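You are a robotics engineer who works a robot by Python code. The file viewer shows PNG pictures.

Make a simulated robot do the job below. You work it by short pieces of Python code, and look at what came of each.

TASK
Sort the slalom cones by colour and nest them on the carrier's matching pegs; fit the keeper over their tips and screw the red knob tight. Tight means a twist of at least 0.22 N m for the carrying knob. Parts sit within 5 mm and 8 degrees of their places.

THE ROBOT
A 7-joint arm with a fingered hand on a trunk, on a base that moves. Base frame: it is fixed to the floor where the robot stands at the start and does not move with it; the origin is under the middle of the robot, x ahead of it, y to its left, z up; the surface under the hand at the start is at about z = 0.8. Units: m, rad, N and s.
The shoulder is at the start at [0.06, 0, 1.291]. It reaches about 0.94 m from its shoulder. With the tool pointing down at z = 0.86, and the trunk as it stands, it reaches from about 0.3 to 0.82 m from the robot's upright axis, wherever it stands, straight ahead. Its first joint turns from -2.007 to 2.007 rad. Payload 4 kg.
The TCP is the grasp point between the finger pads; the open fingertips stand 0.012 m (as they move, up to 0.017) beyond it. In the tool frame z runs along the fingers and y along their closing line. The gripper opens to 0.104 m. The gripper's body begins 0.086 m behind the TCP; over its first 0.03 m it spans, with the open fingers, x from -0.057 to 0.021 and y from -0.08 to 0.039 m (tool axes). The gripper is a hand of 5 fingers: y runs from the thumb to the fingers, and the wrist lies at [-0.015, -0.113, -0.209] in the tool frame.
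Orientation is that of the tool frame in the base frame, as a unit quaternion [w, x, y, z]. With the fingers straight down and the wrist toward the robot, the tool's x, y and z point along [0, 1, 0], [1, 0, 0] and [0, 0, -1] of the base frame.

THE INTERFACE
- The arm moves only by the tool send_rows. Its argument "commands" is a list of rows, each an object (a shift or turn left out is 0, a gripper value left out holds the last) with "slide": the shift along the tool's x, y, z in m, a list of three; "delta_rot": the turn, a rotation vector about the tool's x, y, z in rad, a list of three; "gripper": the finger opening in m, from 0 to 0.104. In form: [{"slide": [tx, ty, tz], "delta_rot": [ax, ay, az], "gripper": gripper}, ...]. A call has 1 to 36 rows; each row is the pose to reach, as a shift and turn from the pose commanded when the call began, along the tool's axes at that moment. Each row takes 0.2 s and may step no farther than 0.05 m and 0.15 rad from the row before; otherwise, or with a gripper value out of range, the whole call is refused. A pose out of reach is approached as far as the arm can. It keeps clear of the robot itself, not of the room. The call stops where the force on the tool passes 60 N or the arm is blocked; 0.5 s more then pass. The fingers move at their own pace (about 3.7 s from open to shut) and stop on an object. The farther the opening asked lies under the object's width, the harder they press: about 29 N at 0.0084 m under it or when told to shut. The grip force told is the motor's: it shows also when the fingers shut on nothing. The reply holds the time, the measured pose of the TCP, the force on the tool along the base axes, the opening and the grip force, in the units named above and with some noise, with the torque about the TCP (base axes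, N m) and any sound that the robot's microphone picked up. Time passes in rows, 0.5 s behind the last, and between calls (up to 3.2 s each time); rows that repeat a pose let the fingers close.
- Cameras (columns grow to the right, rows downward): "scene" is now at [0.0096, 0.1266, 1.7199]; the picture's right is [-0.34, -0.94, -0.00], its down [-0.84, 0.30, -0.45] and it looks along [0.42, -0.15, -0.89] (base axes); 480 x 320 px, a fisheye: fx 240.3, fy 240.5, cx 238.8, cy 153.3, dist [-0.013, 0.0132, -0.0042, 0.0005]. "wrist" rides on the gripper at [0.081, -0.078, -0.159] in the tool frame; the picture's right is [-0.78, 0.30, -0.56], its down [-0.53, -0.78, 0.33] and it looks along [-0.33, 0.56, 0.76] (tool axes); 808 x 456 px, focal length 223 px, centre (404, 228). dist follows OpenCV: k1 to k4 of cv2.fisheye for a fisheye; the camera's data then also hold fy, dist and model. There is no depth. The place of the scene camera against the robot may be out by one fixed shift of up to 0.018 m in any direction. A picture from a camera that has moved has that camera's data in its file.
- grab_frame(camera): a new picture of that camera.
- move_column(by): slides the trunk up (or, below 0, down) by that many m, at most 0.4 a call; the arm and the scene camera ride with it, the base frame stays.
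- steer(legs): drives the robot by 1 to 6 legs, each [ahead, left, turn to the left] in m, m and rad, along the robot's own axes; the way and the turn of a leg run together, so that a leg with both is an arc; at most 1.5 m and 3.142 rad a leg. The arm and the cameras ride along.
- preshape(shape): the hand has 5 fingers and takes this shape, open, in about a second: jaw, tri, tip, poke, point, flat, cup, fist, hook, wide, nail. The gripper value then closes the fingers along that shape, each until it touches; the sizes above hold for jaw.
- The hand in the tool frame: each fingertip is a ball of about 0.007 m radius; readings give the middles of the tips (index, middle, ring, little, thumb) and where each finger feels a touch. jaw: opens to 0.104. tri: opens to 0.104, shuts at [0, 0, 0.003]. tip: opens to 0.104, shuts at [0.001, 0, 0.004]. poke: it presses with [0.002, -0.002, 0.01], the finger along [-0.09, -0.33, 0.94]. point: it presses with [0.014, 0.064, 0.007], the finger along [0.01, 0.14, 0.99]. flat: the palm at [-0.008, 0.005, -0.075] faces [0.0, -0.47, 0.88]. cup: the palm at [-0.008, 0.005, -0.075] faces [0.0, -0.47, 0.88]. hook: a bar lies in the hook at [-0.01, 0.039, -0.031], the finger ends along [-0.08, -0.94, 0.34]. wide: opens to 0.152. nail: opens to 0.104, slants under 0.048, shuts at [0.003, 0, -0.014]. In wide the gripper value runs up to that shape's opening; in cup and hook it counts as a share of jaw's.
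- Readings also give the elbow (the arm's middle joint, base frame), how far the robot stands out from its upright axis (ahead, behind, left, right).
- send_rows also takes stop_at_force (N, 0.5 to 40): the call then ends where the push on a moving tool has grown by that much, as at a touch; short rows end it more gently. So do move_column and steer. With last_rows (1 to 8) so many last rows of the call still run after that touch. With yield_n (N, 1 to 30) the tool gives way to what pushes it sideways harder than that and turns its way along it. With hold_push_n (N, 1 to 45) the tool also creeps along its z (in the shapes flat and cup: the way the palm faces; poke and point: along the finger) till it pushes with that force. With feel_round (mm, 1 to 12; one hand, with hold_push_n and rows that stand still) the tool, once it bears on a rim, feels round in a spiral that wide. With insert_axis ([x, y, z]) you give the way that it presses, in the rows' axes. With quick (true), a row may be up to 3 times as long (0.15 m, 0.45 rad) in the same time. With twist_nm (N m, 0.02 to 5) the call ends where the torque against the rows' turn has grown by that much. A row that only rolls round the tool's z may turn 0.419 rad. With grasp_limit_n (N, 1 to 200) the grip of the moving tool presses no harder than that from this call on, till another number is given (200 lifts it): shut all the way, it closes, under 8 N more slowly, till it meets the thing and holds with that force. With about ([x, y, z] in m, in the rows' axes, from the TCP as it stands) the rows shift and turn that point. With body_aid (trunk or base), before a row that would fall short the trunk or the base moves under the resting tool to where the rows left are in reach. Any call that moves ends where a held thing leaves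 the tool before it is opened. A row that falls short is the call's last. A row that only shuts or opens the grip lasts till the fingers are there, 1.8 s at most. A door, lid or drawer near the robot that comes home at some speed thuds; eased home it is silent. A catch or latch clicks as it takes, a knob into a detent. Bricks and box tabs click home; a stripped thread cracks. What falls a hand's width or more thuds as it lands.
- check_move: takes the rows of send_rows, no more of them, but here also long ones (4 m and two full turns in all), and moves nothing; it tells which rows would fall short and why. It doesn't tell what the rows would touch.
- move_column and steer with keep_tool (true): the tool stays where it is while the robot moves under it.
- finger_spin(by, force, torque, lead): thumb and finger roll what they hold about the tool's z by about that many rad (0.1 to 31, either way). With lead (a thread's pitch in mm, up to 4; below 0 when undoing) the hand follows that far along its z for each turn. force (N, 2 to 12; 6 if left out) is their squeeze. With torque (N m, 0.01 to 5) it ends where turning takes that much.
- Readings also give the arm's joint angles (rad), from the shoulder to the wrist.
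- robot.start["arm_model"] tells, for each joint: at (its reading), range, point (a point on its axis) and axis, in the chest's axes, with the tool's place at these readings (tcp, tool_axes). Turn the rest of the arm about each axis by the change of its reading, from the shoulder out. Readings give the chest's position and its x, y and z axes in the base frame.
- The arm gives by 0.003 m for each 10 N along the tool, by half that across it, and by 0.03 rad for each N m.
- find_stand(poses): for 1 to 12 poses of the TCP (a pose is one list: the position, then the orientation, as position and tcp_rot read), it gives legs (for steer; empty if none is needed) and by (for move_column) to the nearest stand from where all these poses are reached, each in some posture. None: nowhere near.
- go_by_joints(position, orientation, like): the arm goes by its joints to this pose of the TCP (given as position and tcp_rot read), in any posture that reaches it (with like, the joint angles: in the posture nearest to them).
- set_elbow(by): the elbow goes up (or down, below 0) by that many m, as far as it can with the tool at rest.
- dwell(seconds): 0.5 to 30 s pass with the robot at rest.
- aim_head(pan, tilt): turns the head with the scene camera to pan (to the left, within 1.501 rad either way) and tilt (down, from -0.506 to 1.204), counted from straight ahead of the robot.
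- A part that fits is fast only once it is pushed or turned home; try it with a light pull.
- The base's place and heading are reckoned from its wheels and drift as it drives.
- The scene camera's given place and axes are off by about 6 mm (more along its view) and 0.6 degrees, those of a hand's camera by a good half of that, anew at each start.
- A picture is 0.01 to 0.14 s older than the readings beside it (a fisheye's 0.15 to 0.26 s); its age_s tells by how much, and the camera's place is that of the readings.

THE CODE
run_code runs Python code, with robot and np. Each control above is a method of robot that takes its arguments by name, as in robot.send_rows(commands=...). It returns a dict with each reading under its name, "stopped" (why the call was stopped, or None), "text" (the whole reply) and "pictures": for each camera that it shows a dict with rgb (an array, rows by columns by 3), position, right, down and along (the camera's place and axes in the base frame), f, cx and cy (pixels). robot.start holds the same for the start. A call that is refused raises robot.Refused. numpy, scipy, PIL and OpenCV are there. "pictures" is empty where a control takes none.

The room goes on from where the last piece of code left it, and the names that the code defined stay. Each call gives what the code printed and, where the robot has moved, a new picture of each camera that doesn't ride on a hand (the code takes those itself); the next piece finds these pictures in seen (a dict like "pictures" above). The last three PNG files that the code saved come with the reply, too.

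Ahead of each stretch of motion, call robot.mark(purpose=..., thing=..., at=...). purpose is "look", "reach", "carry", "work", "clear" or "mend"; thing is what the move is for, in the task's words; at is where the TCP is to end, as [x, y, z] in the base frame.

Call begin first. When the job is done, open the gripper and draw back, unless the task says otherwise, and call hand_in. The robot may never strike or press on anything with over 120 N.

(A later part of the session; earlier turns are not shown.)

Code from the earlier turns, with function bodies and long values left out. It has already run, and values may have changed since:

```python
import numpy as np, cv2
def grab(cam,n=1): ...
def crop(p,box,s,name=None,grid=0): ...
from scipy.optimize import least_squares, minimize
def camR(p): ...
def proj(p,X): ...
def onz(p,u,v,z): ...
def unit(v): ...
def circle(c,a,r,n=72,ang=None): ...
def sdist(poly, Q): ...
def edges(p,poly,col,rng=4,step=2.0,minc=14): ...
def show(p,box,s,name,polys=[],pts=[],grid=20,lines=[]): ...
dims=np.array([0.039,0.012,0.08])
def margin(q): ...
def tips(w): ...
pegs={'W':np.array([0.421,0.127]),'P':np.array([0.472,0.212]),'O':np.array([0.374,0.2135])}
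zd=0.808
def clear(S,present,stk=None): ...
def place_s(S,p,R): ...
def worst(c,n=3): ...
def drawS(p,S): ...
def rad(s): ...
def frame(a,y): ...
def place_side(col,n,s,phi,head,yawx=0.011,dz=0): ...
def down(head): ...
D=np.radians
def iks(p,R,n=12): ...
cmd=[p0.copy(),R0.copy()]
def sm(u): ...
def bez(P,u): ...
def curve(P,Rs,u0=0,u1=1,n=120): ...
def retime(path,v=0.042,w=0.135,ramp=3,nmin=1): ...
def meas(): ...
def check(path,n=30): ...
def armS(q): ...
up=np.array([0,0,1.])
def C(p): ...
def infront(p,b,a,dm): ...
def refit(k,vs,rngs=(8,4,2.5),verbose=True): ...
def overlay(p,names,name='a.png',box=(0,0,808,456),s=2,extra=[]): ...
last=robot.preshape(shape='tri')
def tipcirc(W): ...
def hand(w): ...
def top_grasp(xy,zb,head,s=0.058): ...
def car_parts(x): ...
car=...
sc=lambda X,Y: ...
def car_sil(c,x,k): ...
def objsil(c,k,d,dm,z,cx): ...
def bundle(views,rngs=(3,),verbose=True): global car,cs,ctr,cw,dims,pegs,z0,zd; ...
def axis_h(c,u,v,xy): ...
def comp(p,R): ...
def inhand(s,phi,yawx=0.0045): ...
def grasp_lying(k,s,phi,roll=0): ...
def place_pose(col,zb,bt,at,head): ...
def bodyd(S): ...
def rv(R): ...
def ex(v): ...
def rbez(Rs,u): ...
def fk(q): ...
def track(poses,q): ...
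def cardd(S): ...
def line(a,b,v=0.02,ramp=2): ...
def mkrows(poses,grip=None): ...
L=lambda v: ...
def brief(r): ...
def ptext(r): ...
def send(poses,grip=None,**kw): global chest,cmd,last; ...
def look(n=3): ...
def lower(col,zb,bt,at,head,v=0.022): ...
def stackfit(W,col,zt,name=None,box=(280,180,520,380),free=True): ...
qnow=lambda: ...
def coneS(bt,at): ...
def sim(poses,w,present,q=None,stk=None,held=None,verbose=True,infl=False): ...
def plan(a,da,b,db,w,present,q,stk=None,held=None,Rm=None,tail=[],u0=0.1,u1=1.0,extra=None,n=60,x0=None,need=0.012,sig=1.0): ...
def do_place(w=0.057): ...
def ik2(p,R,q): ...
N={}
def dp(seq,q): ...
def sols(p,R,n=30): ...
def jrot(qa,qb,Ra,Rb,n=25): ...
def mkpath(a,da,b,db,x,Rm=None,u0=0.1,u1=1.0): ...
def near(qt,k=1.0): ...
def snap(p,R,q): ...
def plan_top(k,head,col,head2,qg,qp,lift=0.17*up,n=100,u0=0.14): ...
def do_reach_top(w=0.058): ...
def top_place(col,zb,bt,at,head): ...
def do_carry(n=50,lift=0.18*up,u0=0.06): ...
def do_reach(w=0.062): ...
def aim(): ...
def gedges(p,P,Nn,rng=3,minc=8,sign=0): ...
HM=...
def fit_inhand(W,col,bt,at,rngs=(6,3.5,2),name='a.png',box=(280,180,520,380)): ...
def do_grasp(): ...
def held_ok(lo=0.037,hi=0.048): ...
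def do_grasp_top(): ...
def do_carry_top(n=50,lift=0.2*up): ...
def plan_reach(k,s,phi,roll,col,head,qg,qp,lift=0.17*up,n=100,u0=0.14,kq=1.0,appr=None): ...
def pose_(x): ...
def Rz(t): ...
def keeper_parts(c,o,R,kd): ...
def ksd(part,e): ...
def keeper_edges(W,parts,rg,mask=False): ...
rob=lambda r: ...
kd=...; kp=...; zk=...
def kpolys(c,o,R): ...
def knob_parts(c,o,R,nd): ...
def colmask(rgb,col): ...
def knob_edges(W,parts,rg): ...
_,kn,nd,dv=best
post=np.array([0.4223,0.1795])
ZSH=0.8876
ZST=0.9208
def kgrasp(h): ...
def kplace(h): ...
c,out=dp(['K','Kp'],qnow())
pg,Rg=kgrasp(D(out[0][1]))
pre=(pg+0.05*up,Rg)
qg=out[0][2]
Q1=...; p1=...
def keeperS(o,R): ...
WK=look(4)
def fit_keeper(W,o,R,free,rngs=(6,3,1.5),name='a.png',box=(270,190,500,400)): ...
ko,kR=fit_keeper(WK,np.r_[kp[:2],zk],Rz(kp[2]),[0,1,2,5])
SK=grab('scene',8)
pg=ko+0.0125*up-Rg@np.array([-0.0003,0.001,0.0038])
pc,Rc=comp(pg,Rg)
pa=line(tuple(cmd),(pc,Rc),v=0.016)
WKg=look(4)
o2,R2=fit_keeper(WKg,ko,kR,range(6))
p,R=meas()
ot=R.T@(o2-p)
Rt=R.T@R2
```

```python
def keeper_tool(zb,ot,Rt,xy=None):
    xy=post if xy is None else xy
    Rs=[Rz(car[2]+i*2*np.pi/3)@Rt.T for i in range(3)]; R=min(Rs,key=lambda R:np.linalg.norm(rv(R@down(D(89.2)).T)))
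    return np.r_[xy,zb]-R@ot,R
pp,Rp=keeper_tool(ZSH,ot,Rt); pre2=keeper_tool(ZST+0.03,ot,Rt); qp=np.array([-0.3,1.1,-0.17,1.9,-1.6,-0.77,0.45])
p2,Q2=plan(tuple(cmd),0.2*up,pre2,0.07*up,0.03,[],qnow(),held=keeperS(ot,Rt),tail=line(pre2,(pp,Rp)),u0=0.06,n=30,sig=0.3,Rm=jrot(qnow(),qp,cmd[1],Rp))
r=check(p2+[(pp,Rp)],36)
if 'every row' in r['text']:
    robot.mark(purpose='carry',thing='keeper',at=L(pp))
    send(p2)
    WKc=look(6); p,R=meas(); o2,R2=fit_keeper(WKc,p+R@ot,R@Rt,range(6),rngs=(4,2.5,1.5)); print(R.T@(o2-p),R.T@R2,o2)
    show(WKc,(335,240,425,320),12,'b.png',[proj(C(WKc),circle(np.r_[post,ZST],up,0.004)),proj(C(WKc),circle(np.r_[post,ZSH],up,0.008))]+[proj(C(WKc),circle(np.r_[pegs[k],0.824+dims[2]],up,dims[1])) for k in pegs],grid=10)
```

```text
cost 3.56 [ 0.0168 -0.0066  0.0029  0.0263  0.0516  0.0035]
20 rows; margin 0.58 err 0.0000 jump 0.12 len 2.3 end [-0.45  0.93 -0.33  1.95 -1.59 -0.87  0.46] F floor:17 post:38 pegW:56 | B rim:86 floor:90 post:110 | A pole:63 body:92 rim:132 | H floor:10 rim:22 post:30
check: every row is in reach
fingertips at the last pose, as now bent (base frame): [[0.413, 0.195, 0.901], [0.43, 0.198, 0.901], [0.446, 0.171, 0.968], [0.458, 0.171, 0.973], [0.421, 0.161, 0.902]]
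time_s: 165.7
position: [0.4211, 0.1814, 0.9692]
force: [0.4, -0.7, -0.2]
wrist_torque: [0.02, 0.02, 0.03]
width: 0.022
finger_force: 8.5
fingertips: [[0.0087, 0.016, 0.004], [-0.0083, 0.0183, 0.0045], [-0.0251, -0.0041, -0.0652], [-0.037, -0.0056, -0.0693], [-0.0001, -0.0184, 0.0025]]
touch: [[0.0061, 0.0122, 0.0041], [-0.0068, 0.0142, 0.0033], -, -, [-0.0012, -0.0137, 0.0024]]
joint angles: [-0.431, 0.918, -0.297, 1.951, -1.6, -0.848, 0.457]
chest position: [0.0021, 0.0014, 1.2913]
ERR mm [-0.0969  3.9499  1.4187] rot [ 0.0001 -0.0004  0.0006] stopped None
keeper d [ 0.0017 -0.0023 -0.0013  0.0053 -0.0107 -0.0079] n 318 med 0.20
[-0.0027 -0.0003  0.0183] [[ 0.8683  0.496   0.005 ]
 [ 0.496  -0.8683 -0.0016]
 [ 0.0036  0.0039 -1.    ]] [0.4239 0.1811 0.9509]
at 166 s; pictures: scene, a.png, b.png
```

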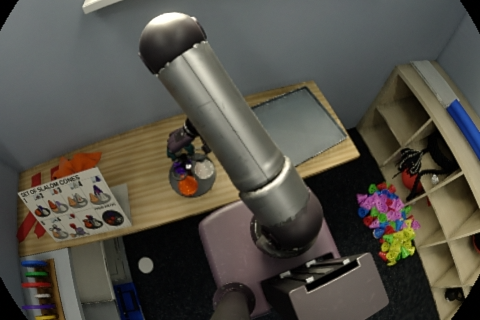

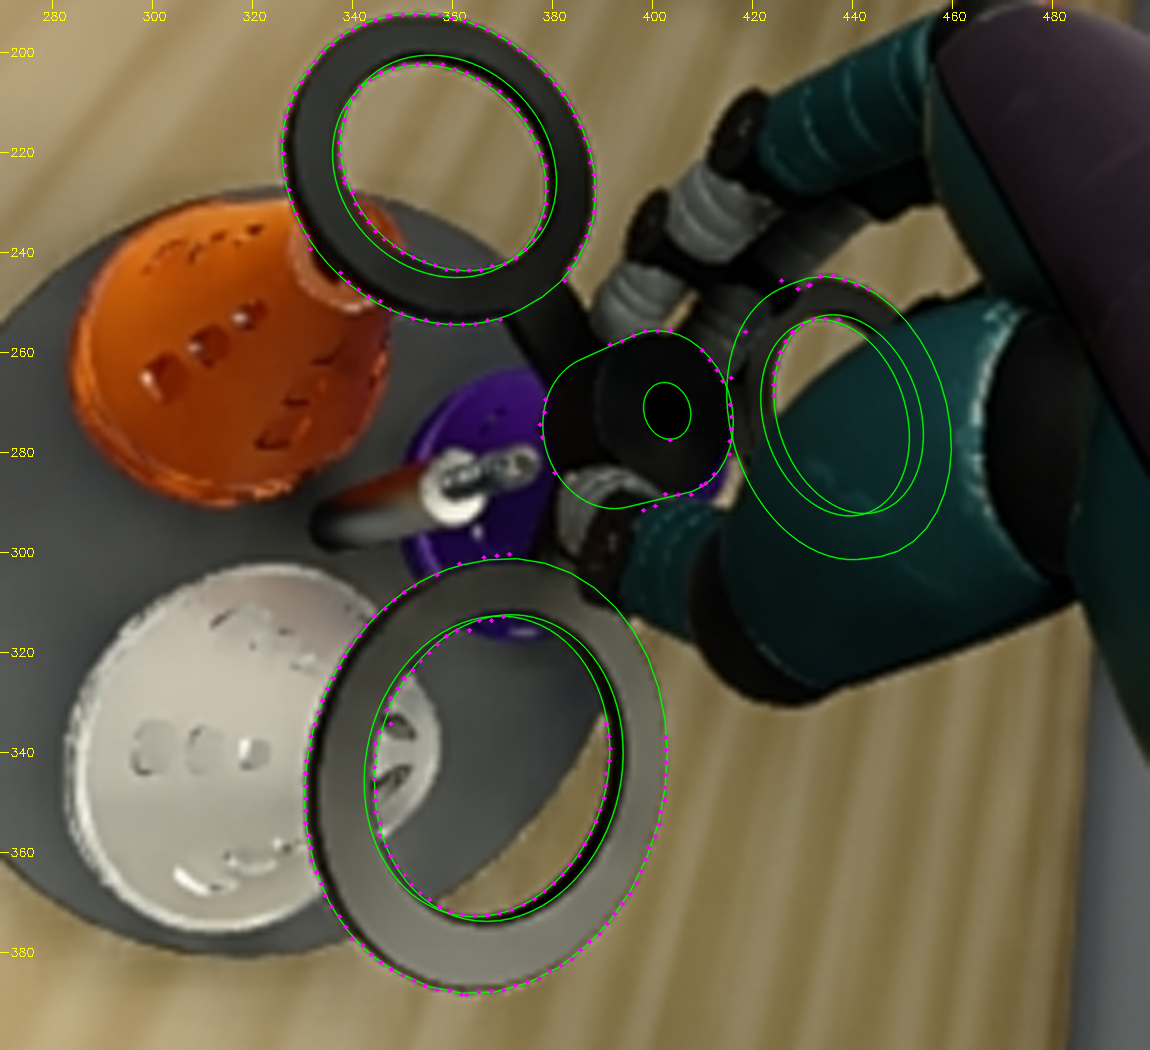

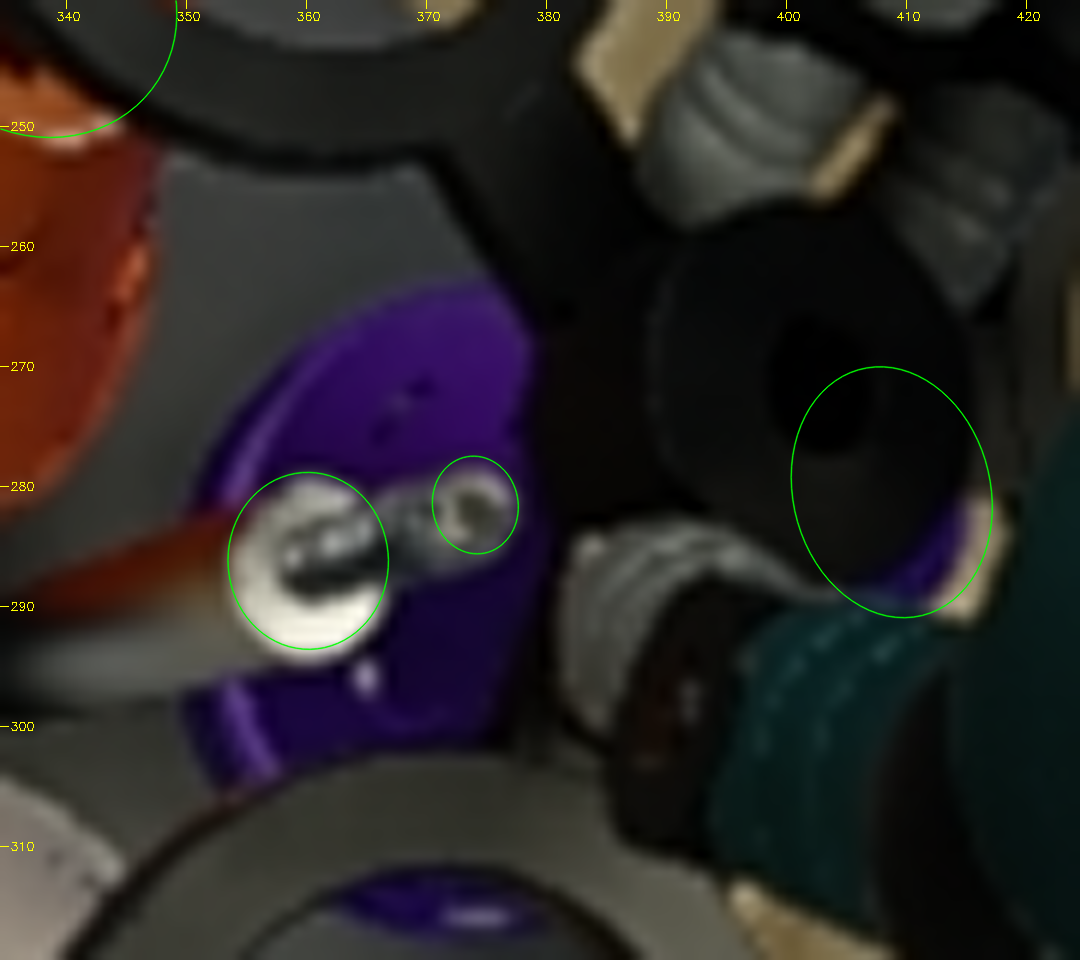

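```python
st=(onz(C(WKc),373.7,282.3,ZST)+onz(C(WKc),360.0,286.8,ZSH))[:2]/2; print(st,o2)
d=np.r_[st,ZST+0.003]-o2; pc=cmd[0]+d
pa=retime(curve([cmd[0],pc+0.012*up,pc],[cmd[1],cmd[1]],n=20),v=0.012,ramp=1)
send(pa,0.012,grasp_limit_n=14)
def camT(W): c=C(W); return c['position'],camR(c).T
def carry_over(Wa,Wb,o,R):
    pa_,Ra=camT(Wa); pb,Rb=camT(Wb); M=Rb@Ra.T; return pb+M@(o-pa_),M@R
WKd=look(6); o3,R3=fit_keeper(WKd,*carry_over(WKc,WKd,o2,R2),range(6),rngs=(3,1.5)); print(o3,R3[:,2])
def postpolys(W): return [proj(C(W),circle(np.r_[post,ZST],up,0.004)),proj(C(W),circle(np.r_[post,ZSH],up,0.008)),proj(C(W),circle(np.r_[post,zd],up,0.008))]
show(WKd,(330,240,420,320),12,'b.png',postpolys(WKd)+[proj(C(WKd),circle(o3,up,kd[6]))],grid=10)
```

```text
[0.4222 0.1787] [0.4239 0.1811 0.9509]
time_s: 167.7
position: [0.4185, 0.1778, 0.9413]
force: [0.5, 0.1, -0.7]
wrist_torque: [0.0, 0.0, -0.01]
width: 0.0215
finger_force: 10.0
fingertips: [[0.0087, 0.016, 0.004], [-0.0083, 0.0183, 0.0045], [-0.0251, -0.0041, -0.0652], [-0.037, -0.0056, -0.0693], [-0.0001, -0.0184, 0.0025]]
touch: [[0.0061, 0.0123, 0.0039], [-0.0071, 0.0145, 0.0042], -, -, [-0.0008, -0.0137, 0.0027]]
joint angles: [-0.405, 0.993, -0.276, 1.93, -1.546, -0.843, 0.384]
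chest position: [0.0023, 0.0013, 1.2913]
ERR mm [-1.0164  2.8262  0.6407] rot [ 0.0001 -0.0004  0.0006] stopped None
keeper d [ 0.0001  0.0002 -0.0001  0.0047 -0.0014  0.0007] n 316 med 0.18
[0.4219 0.1765 0.9245] [-0.0107 -0.009   1.0001]
at 168 s; pictures: scene, a.png, b.png
```

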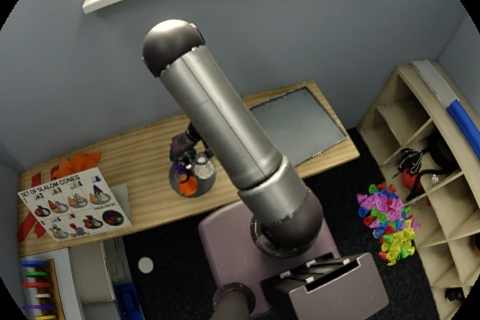

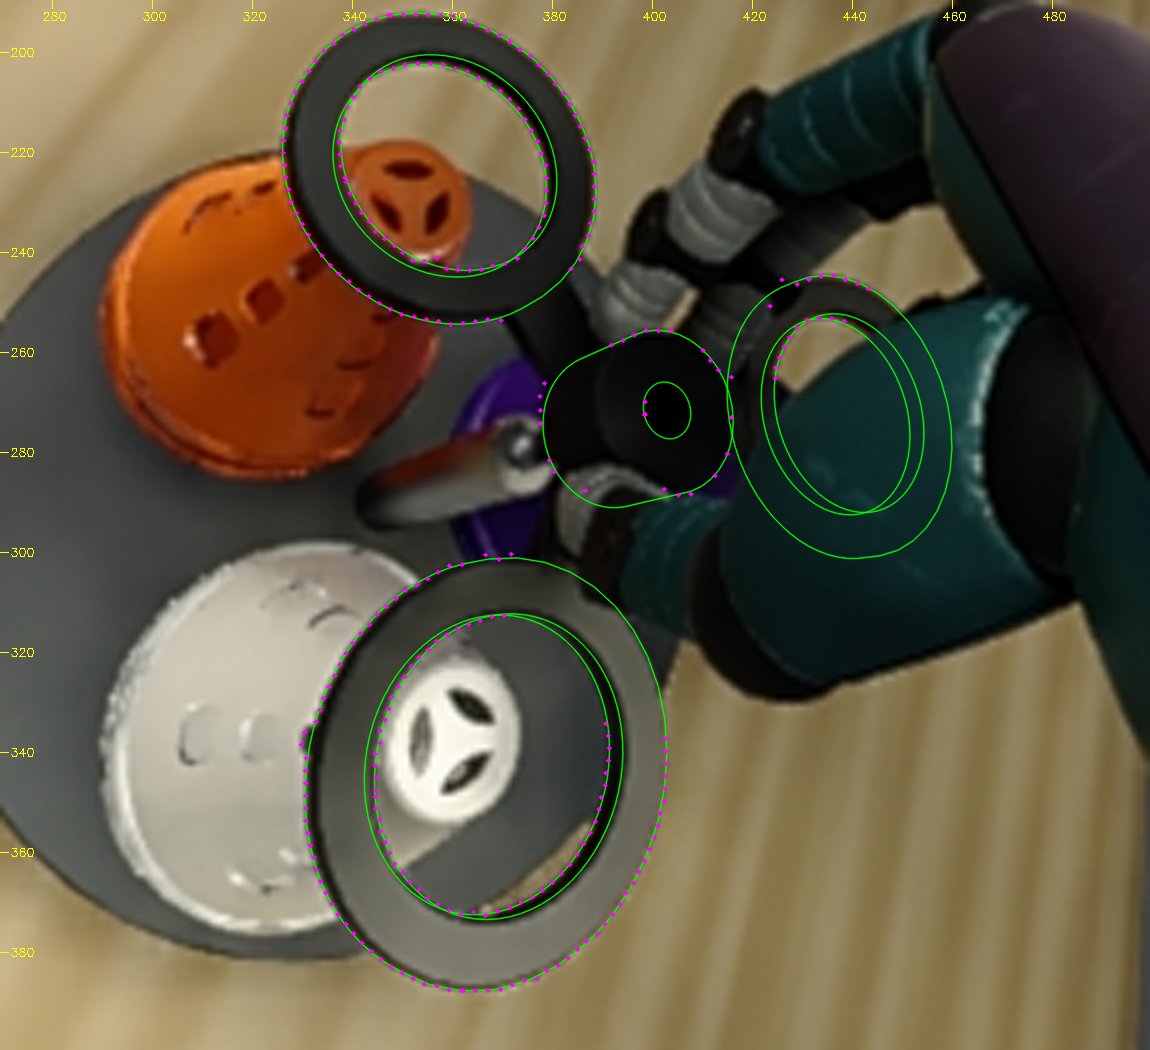

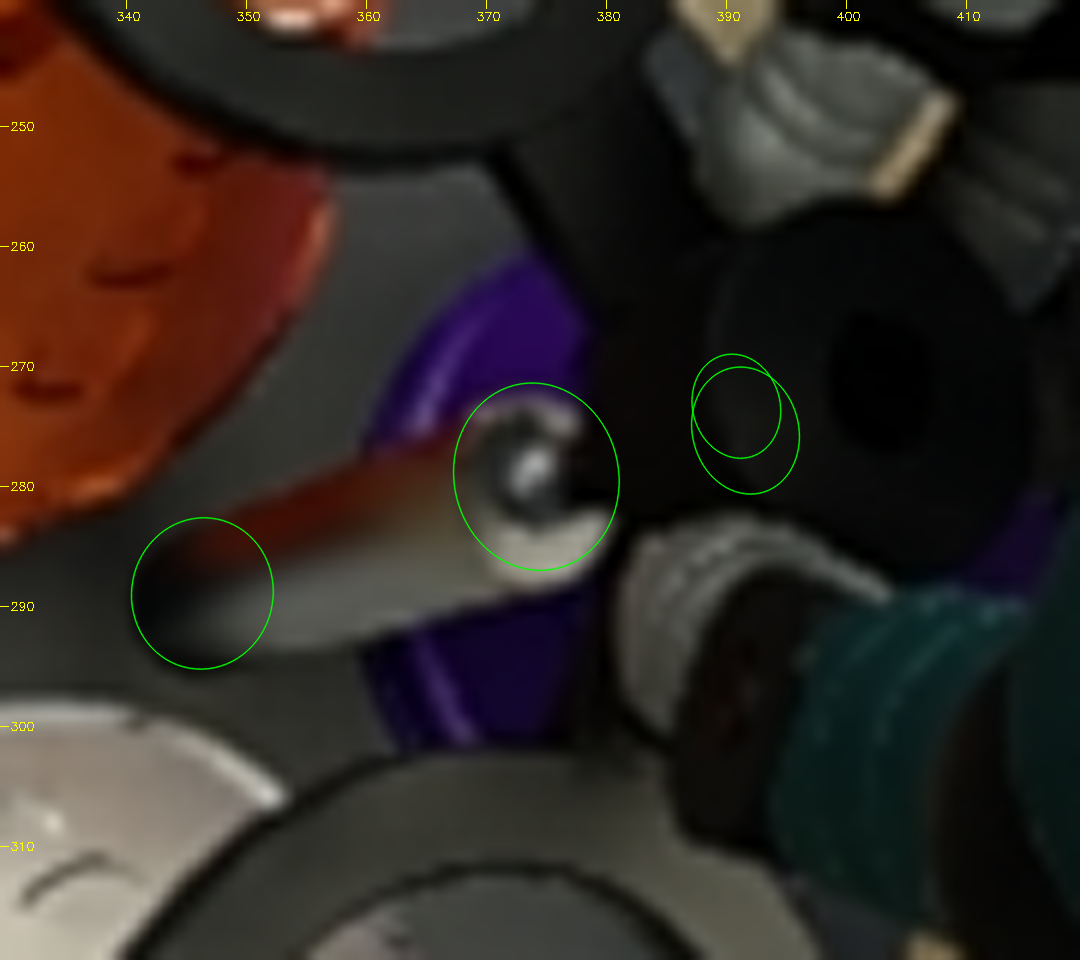

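```python
st=onz(C(WKd),374.4,280.3,ZSH)[:2]; d=np.r_[st-o3[:2],0]; print(st,d)
Rc=ex(0.7*np.cross(unit(R3[:,2]),up))@cmd[1]
c0=cmd[0]+d+(cmd[1]-Rc)@np.array([0,0,0.018]); dz=[0.0005,0.001,0.002,0.003,0.004,0.005,0.006,0.0075,0.0095,0.013,0.018,0.023,0.028,0.032,0.034,0.0355,0.0365,0.0375,0.0385]
z_before=meas()[0][2]
send([(c0-z*up,Rc) for z in dz],stop_at_force=3)
WKe=look(4); o4,R4=fit_keeper(WKe,*carry_over(WKd,WKe,o3,R3),range(6),rngs=(4,2,1.5)); print(o4,R4[:,2],z_before-meas()[0][2])
```

```text
[0.4228 0.1784] [0.0009 0.0019 0.    ]
time_s: 172.0
position: [0.4192, 0.1788, 0.9055]
force: [0.2, 0.4, -0.4]
wrist_torque: [-0.01, 0.03, -0.02]
width: 0.0223
finger_force: 12.2
fingertips: [[0.0087, 0.016, 0.004], [-0.0093, 0.018, 0.0036], [-0.0251, -0.0041, -0.0652], [-0.037, -0.0056, -0.0693], [-0.0001, -0.0182, 0.0022]]
touch: [[0.0075, 0.0121, 0.0033], [-0.007, 0.0138, 0.0038], -, -, [-0.0001, -0.014, 0.0036]]
joint angles: [-0.405, 1.1, -0.264, 1.869, -1.492, -0.84, 0.344]
chest position: [0.0023, 0.0014, 1.2915]
stopped in row 19: the force on the tool changed by as much as was asked; the commanded pose now lies on the row's line, as far along as the tool got
ERR mm [-1.3853  1.8052  3.3404] rot [ 0.0006  0.0041 -0.0014] stopped stopped in row 19: the force on the tool changed by as much as was asked; the commanded pose now lies on the row's line, as far along as the tool got
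keeper d [ 0.      0.0002  0.0003 -0.0077  0.0009 -0.0078] n 279 med 0.21
[0.4216 0.1802 0.889 ] [0.0029 0.0041 1.0002] 0.035800000000000054
at 172 s; pictures: scene, a.png
```

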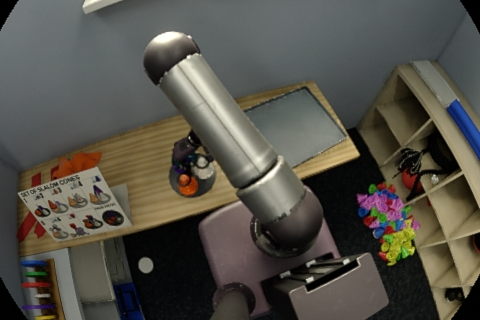

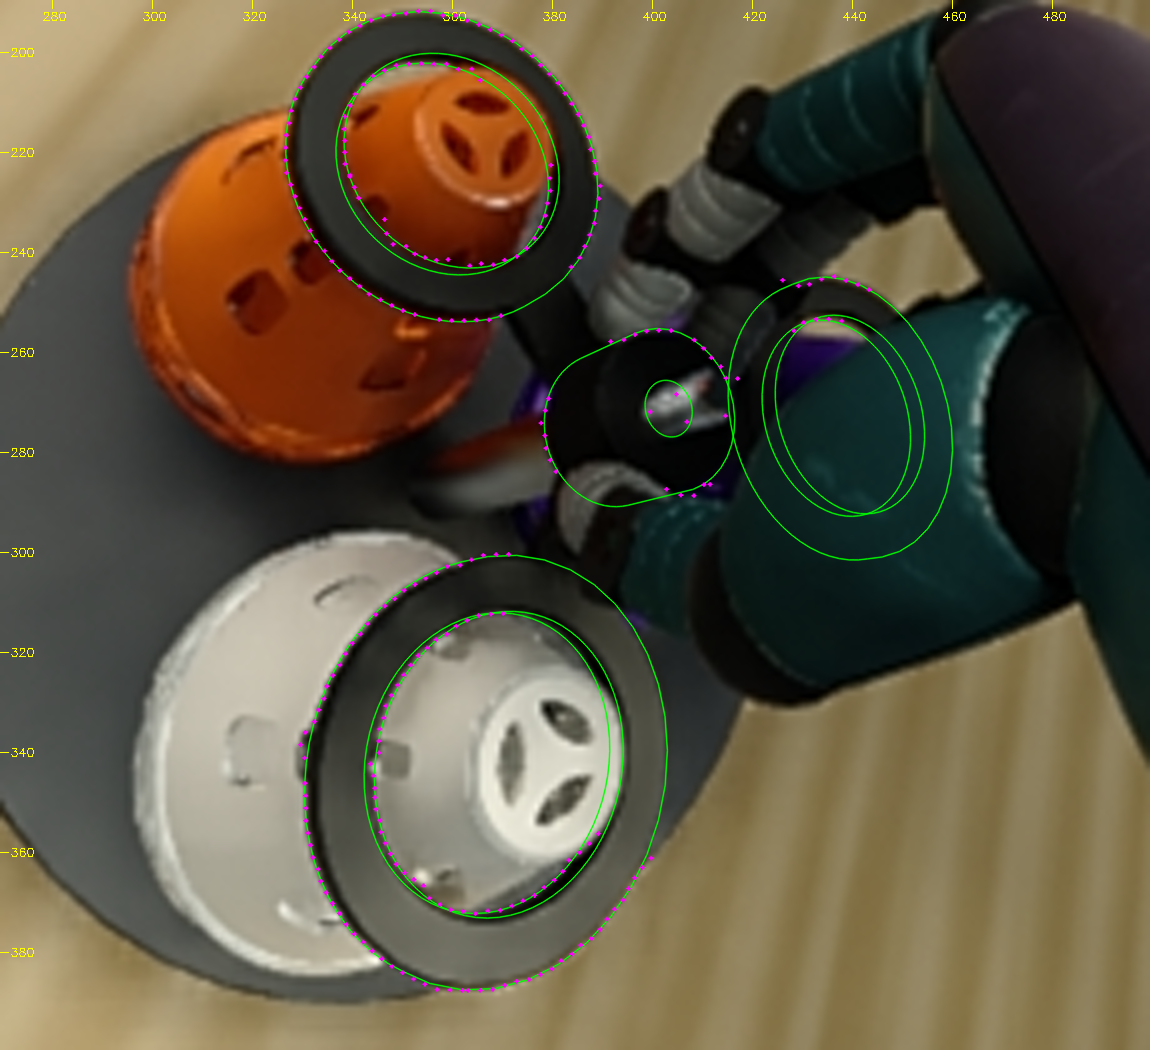

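```python
robot.mark(purpose='clear',thing='keeper',at=L(cmd[0]))
send([tuple(cmd)],0.033)
print(last.get("joints allow a turn about the tool's z of"))
WKf=look(4); o5,R5=fit_keeper(WKf,o4,R4,range(6),rngs=(4,2,1.5)); print(o5,R5[:,2],np.degrees(np.arctan2(R5[1,0],R5[0,0])),np.degrees(car[2])%120)
def ngrasp(h): R=down(h); return np.r_[kn[:2],zk+0.026]-R@np.array([0.0005,0,0.004]),R
for h in (63,108):
    pg,Rg=ngrasp(D(h)); pre=(pg+0.06*up,Rg)
    p1=retime(curve([cmd[0],cmd[0]+0.13*up,pre[0]+0.12*up,pre[0]],[cmd[1],Rg],0.15,1)); Q1=sim(p1+[(pg,Rg)],0.05,[])
    for h2 in (100,135,170):
        Rp=down(D(h2)); pp=np.r_[post,ZST+0.03]
        p2=retime(curve([pg,pg+0.15*up,pp+0.1*up,pp],[Rg,Rp],0.1,0.9)); Q2=sim(p2,0.04,[],Q1[-1])
        p3=[(pp,down(D(h2)-a)) for a in np.arange(0,2*np.pi+.1,0.15)]; Q3,em=track(p3,Q2[-1]); print('   margins',np.round([margin(q) for q in Q3[::4]],2))
```

```text
time_s: 173.4
position: [0.4209, 0.1794, 0.906]
force: [0.4, 1.1, 0.2]
mean force: [0.03, -0.06, -0.29]
wrist_torque: [0.01, -0.03, 0.0]
width: 0.0345
finger_force: 0.0
fingertips: [[0.0091, 0.0229, 0.0047], [-0.0092, 0.0232, 0.0036], [-0.0258, -0.0067, -0.0584], [-0.0372, -0.0084, -0.0631], [0.0003, -0.0239, 0.0019]]
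joint angles: [-0.405, 1.1, -0.264, 1.868, -1.494, -0.84, 0.346]
chest position: [0.0023, 0.0014, 1.2916]
ERR mm [1.7 0.6 0.5] rot [-0.    -0.    -0.002] stopped None
[1.92, -4.712]
keeper d [ 0.0013 -0.0003 -0.0008 -0.0025  0.0002  0.0053] n 285 med 0.22
[0.4228 0.18   0.8882] [0.0031 0.0066 1.0002] 148.6982917957835 29.18798131292533
13 rows; margin 0.68 err 0.0000 jump 0.15 len 1.4 end [ 0.13  1.38 -0.42  1.62 -1.49 -1.03  0.3 ] F knob:5 pegW:6 post:15 | B knob:58 post:60 pegP:74 | A pole:65 body:107 knob:118
12 rows; margin 0.71 err 0.0000 jump 0.09 len 1.2 end [-0.45  1.   -0.34  1.85 -1.73 -0.94  0.42] F knob:1 rim:26 post:26 | B knob:69 rim:86 post:93 | A pole:62 body:109 knob:129
   margins [0.8  0.59 0.46 0.48 0.4  0.38 0.55 0.42 0.23 0.   0.  ]
14 rows; margin 0.72 err 0.0000 jump 0.10 len 1.3 end [-0.55  1.09 -0.42  1.62 -2.11 -1.19  0.29] F knob:1 rim:26 post:26 | B knob:70 rim:86 post:93 | A pole:59 body:109 knob:129
   margins [0.76 0.81 0.59 0.46 0.48 0.43 0.39 0.56 0.43 0.23 0.  ]
19 rows; margin 0.46 err 0.0000 jump 0.10 len 1.7 end [-0.69  1.18 -0.51  1.46 -2.36 -1.36  0.01] F knob:1 rim:26 post:26 | B knob:69 rim:86 post:93 | A pole:52 body:109 knob:129
   margins [0.52 0.73 0.81 0.6  0.46 0.48 0.48 0.42 0.58 0.47 0.23]
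13 rows; margin 0.71 err 0.0000 jump 0.15 len 1.6 end [ 0.06  1.46 -0.5   1.34 -2.   -1.24  0.15] F knob:5 pegW:6 rim:14 | B knob:58 post:60 rim:73 | A pole:65 body:102 knob:118
12 rows; margin 0.73 err 0.0000 jump 0.09 len 1.3 end [-0.52  1.03 -0.42  1.85 -1.68 -1.    0.41] F knob:1 rim:24 post:26 | B knob:69 rim:84 post:93 | A pole:59 body:103 knob:129
   margins [0.8  0.59 0.46 0.48 0.43 0.39 0.56 0.43 0.22 0.   0.  ]
12 rows; margin 0.70 err 0.0000 jump 0.09 len 1.1 end [-0.59  1.12 -0.48  1.62 -2.05 -1.23  0.27] F knob:1 rim:24 post:26 | B knob:69 rim:84 post:93 | A pole:57 body:103 knob:129
   margins [0.78 0.81 0.59 0.46 0.48 0.45 0.4  0.57 0.45 0.22 0.  ]
13 rows; margin 0.49 err 0.0000 jump 0.09 len 1.2 end [-0.72  1.19 -0.55  1.46 -2.32 -1.38 -0.  ] F knob:1 rim:24 post:26 | B knob:70 rim:84 post:93 | A pole:51 body:103 knob:129
   margins [0.55 0.71 0.81 0.6  0.46 0.48 0.49 0.43 0.58 0.47 0.22]
at 173 s; pictures: scene, a.png
```

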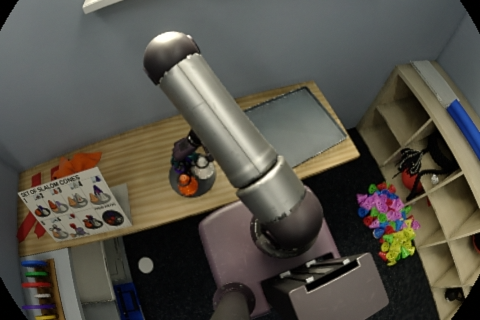

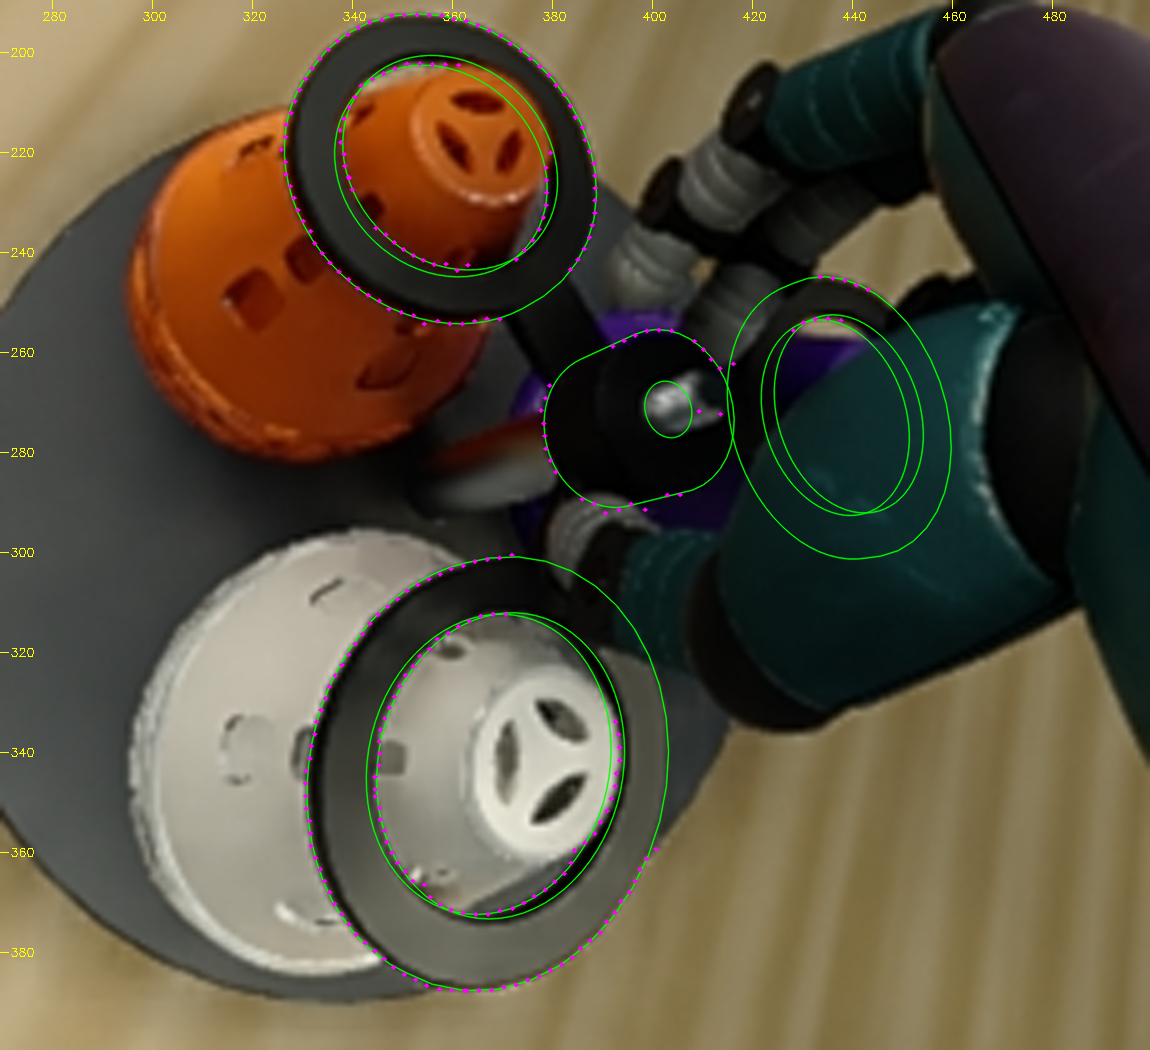

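```python
pg,Rg=ngrasp(D(108)); pre=(pg+0.06*up,Rg)
p1=retime(curve([cmd[0],cmd[0]+0.08*up,cmd[0]+0.13*up,pre[0]+0.12*up,pre[0]],[cmd[1],Rg],0.15,1)); sim(p1,0.04,[]); check(p1)
robot.mark(purpose='reach',thing='red knob',at=L(pg))
send(p1,[0.034]*2+[0.104]*(len(p1)-2))
last=robot.preshape(shape='tip'); ptext(last)
WN=look(4)
def fit_knob(W,o,R,free,rngs=(6,3,2),name='a.png',box=(330,220,450,330),mask=True):
    c=C(W); idx=np.array(free); piv=np.array([0,0,0.026])
    def pose(y):
        x=np.zeros(6); x[idx]=y; Rn=ex(x[3:])@R; return o+x[:3]+(R-Rn)@piv,Rn
    y=np.zeros(len(idx))
    for rg in rngs:
        e=np.vstack([edges(W,P,'R',rng=rg,step=1.2,minc=10) for P in knob_parts(c,*pose(y),nd)])
        if mask: e=np.array([q for q in e if cv2.pointPolygonTest(HM,(float(q[0]),float(q[1])),False)<0])
        def f(y):
            A,B=knob_parts(c,*pose(y),nd); return np.r_[y/np.array([.002]*3+[.1]*3)[idx],rob(np.minimum(sdist(A,e),sdist(B,e))/max(.6,rg/4))]
        s=least_squares(f,y,x_scale='jac'); y=s.x
    print('knob d',y,'n',len(s.fun),'med %.2f'%np.median(abs(s.fun)))
    if name: show(W,box,9,name,knob_parts(c,*pose(y),nd),[e],grid=10)
    return pose(y)
no,nR=fit_knob(WN,np.r_[kn[:2],zk],Rz(kn[2]),[0,1,5]); print(no)
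```

```text
12 rows; margin 0.71 err 0.0000 jump 0.13 len 1.5 end [ 0.03  1.31 -0.53  1.45 -2.05 -1.28  0.16] F pegW:10 post:13 pegO:20 | B post:60 pegP:74 pegO:79 | A pole:63 body:112 post:123
check: every row is in reach
fingertips at the last pose, as now bent (base frame): [[0.451, -0.063, 0.89], [0.468, -0.058, 0.89], [0.492, -0.08, 0.952], [0.504, -0.079, 0.958], [0.474, -0.105, 0.892]]
time_s: 176.3
position: [0.4674, -0.0829, 0.8931]
force: [-0.4, 0.8, 0.0]
wrist_torque: [0.02, 0.0, -0.01]
width: 0.0986
finger_force: 0.1
fingertips: [[0.0077, 0.0582, 0.0025], [-0.0094, 0.059, 0.0041], [-0.0247, -0.0067, -0.0552], [-0.0371, -0.0089, -0.0617], [0.0002, -0.0603, 0.0012]]
joint angles: [0.054, 1.295, -0.487, 1.445, -2.077, -1.258, 0.171]
chest position: [0.0026, -0.0007, 1.2922]
ERR mm [ 2.2568 -0.5882 -0.8662] rot [ 0.0026 -0.0036 -0.0049] stopped None
time_s: 177.2
position: [0.4672, -0.0827, 0.8931]
force: [-0.6, 0.2, 0.6]
wrist_torque: [0.0, 0.02, 0.04]
width: 0.0947
finger_force: 0.1
fingertips: [[0.0002, 0.0539, 0.0042], [-0.01, -0.0038, -0.0446], [-0.0247, -0.0067, -0.0552], [-0.0371, -0.0089, -0.0617], [0.0002, -0.0603, 0.0012]]
joint angles: [0.054, 1.295, -0.487, 1.447, -2.075, -1.257, 0.171]
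chest position: [0.0025, -0.0007, 1.2922]
knob d [ 0.0005  0.0002 -0.007 ] n 120 med 0.12
[ 0.4652 -0.0822  0.804 ]
at 178 s; pictures: scene, a.png
```

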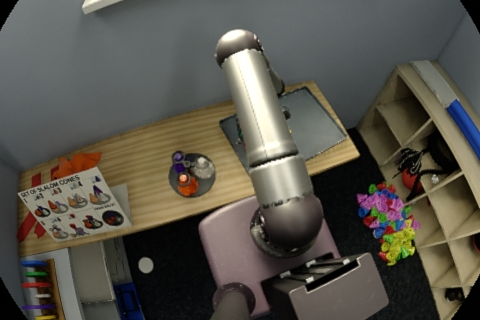

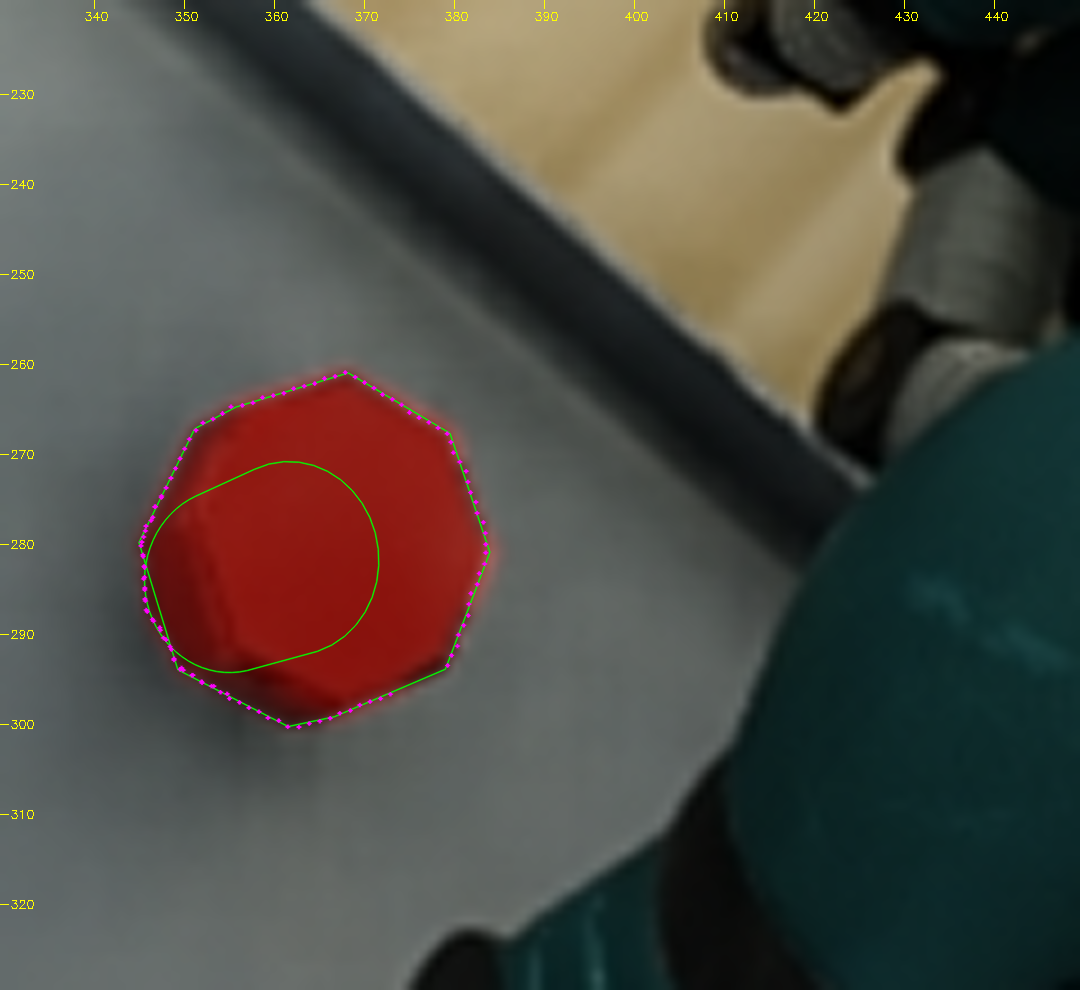

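```python
Rg=down(D(107.6)); pg=no+0.0255*up-Rg@np.array([0.0003,0,0.0035]); pc,Rc=comp(pg,Rg)
pa=line(tuple(cmd),(pc,Rc),v=0.0095); print(len(pa))
send(pa+[pa[-1]]*2,[0.046]*len(pa)+[0.026]*2,grasp_limit_n=12)
WNg=look(4); n2,nR2=fit_knob(WNg,no,nR,range(6)); p,R=meas(); print(R.T@(n2-p),R.T@nR2)
```

```text
8
time_s: 183.3
position: [0.4651, -0.0824, 0.8326]
force: [0.2, -0.3, 1.5]
mean force: [0.2, -0.1, -0.13]
wrist_torque: [0.02, -0.04, 0.03]
width: 0.0332
finger_force: 12.3
fingertips: [[0.0011, 0.0206, 0.0038], [-0.0087, -0.0041, -0.056], [-0.0255, -0.0076, -0.064], [-0.0363, -0.0074, -0.0689], [0.0003, -0.0253, 0.0037]]
touch: [[0.0013, 0.0168, 0.004], -, -, -, [0.0003, -0.0198, 0.0023]]
joint angles: [0.075, 1.438, -0.457, 1.347, -2.035, -1.203, 0.159]
chest position: [0.0026, -0.0007, 1.2922]
ERR mm [ 1.6846 -0.6484 -1.2323] rot [-0.001  -0.0062  0.0011] stopped None
knob d [-0.     -0.0021 -0.0004 -0.016   0.0005  0.0034] n 121 med 0.17
[ 0.0007 -0.0021  0.029 ] [[-0.9234 -0.3838 -0.0044]
 [-0.3838  0.9234  0.0091]
 [ 0.0006  0.0101 -0.9999]]
at 183 s; pictures: scene, a.png
```

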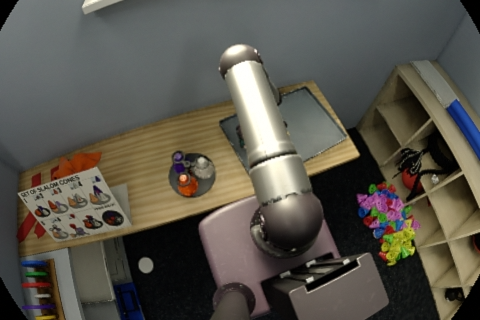

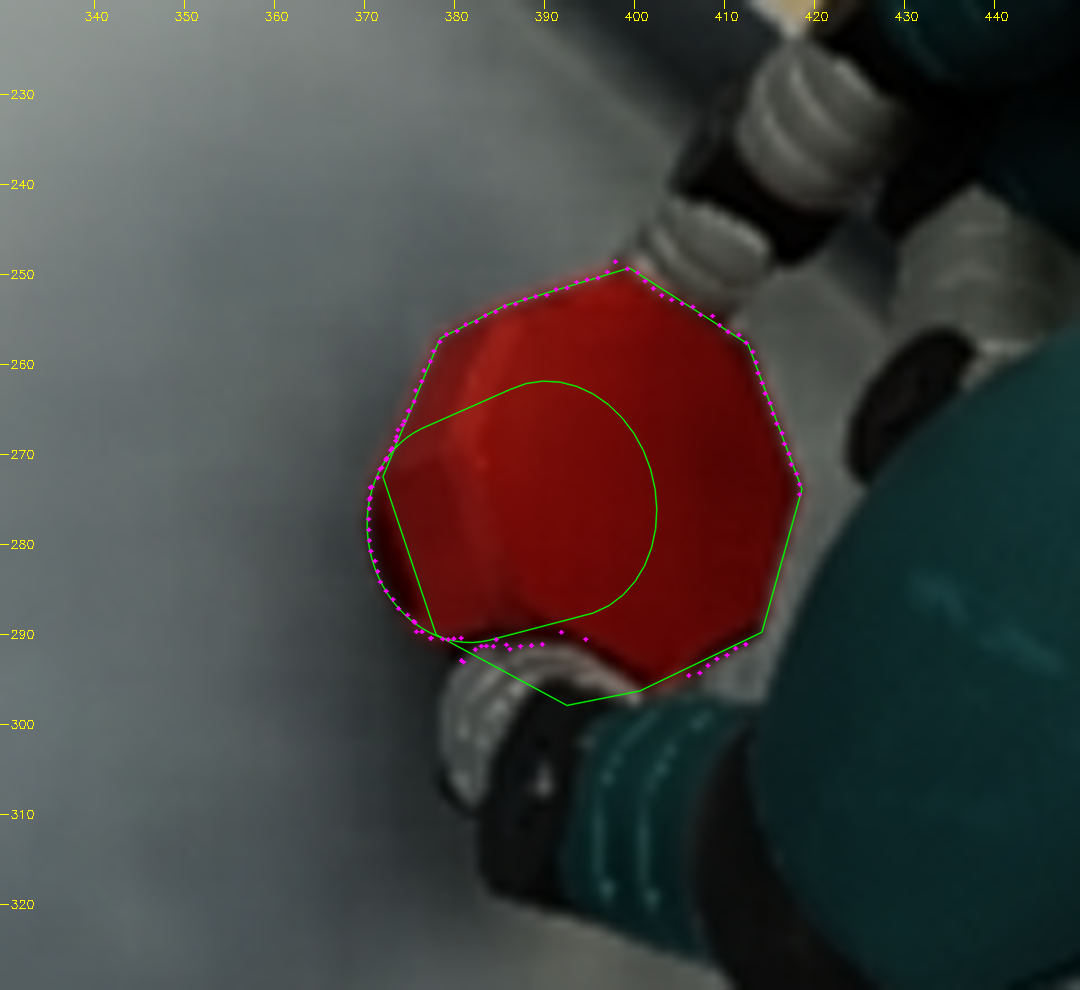

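```python
nt=R.T@(n2-p)
Rp=down(D(115)); pp=np.r_[post,ZST]-Rp@nt; pre=pp+0.028*up-np.array([0,0.002,0])
p2=retime(curve([cmd[0],cmd[0]+0.17*up,pre+0.08*up,pre],[cmd[1],Rp],0.1,0.9)); sim(p2,0.036,[],held=np.array([[0,0,0.02,0.02]])); check(p2)
robot.mark(purpose='carry',thing='red knob',at=L(pp))
send(p2)
HM=np.array([[374,292],[380,288],[398,287],[411,296],[420,275],[435,258],[450,243],[470,243],[520,243],[520,345],[480,318],[440,342],[415,342],[385,330],[372,312]],np.float32)
WNc=look(6); n3,nR3=fit_knob(WNc,*carry_over(WNg,WNc,n2,nR2),range(6),rngs=(4,2)); print(n3,nR3[:,2])
o6,R6=fit_keeper(WNc,o5,R5,[0,1,2,5],rngs=(4,2,1.5),name='c.png'); print(o6)
show(WNc,(330,240,420,320),12,'b.png',postpolys(WNc)[:1]+[proj(C(WNc),circle(n3,up,0.004))],grid=10)
```

```text
12 rows; margin 0.74 err 0.0000 jump 0.09 len 1.2 end [-0.55  0.99 -0.44  1.77 -1.91 -1.11  0.41] F knob:-2 rim:25 floor:31 | B knob:69 rim:83 floor:104 | A pole:59 body:105 knob:128 | H knob:-33 floor:2 post:17
check: every row is in reach
fingertips at the last pose, as now bent (base frame): [[0.413, 0.198, 0.974], [0.432, 0.179, 1.034], [0.447, 0.183, 1.042], [0.459, 0.187, 1.047], [0.434, 0.157, 0.975]]
time_s: 186.2
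position: [0.4214, 0.1793, 0.9775]
force: [0.3, 0.1, -0.5]
wrist_torque: [0.04, -0.02, 0.0]
width: 0.0332
finger_force: 11.9
fingertips: [[0.0009, 0.0207, 0.0039], [-0.0074, -0.0025, -0.0588], [-0.0248, -0.0036, -0.0658], [-0.037, -0.0059, -0.0717], [0.0003, -0.0253, 0.0037]]
touch: [[0.0, 0.0166, 0.0044], -, -, -, [-0.0001, -0.0194, 0.0026]]
joint angles: [-0.483, 0.965, -0.368, 1.775, -1.97, -1.056, 0.435]
chest position: [0.0026, 0.0011, 1.293]
ERR mm [-0.6243 -0.3726 -0.3025] rot [-0.0039 -0.0009  0.0012] stopped None
knob d [ 0.0001 -0.0004  0.0004  0.0069 -0.0068 -0.0061] n 109 med 0.13
[0.4239 0.177  0.9472] [-0.0076  0.0044  1.    ]
keeper d [ 0.0014 -0.0001  0.0001 -0.0018] n 243 med 0.24
[0.4242 0.1798 0.8883]
at 186 s; pictures: scene, a.png, c.png, b.png
```

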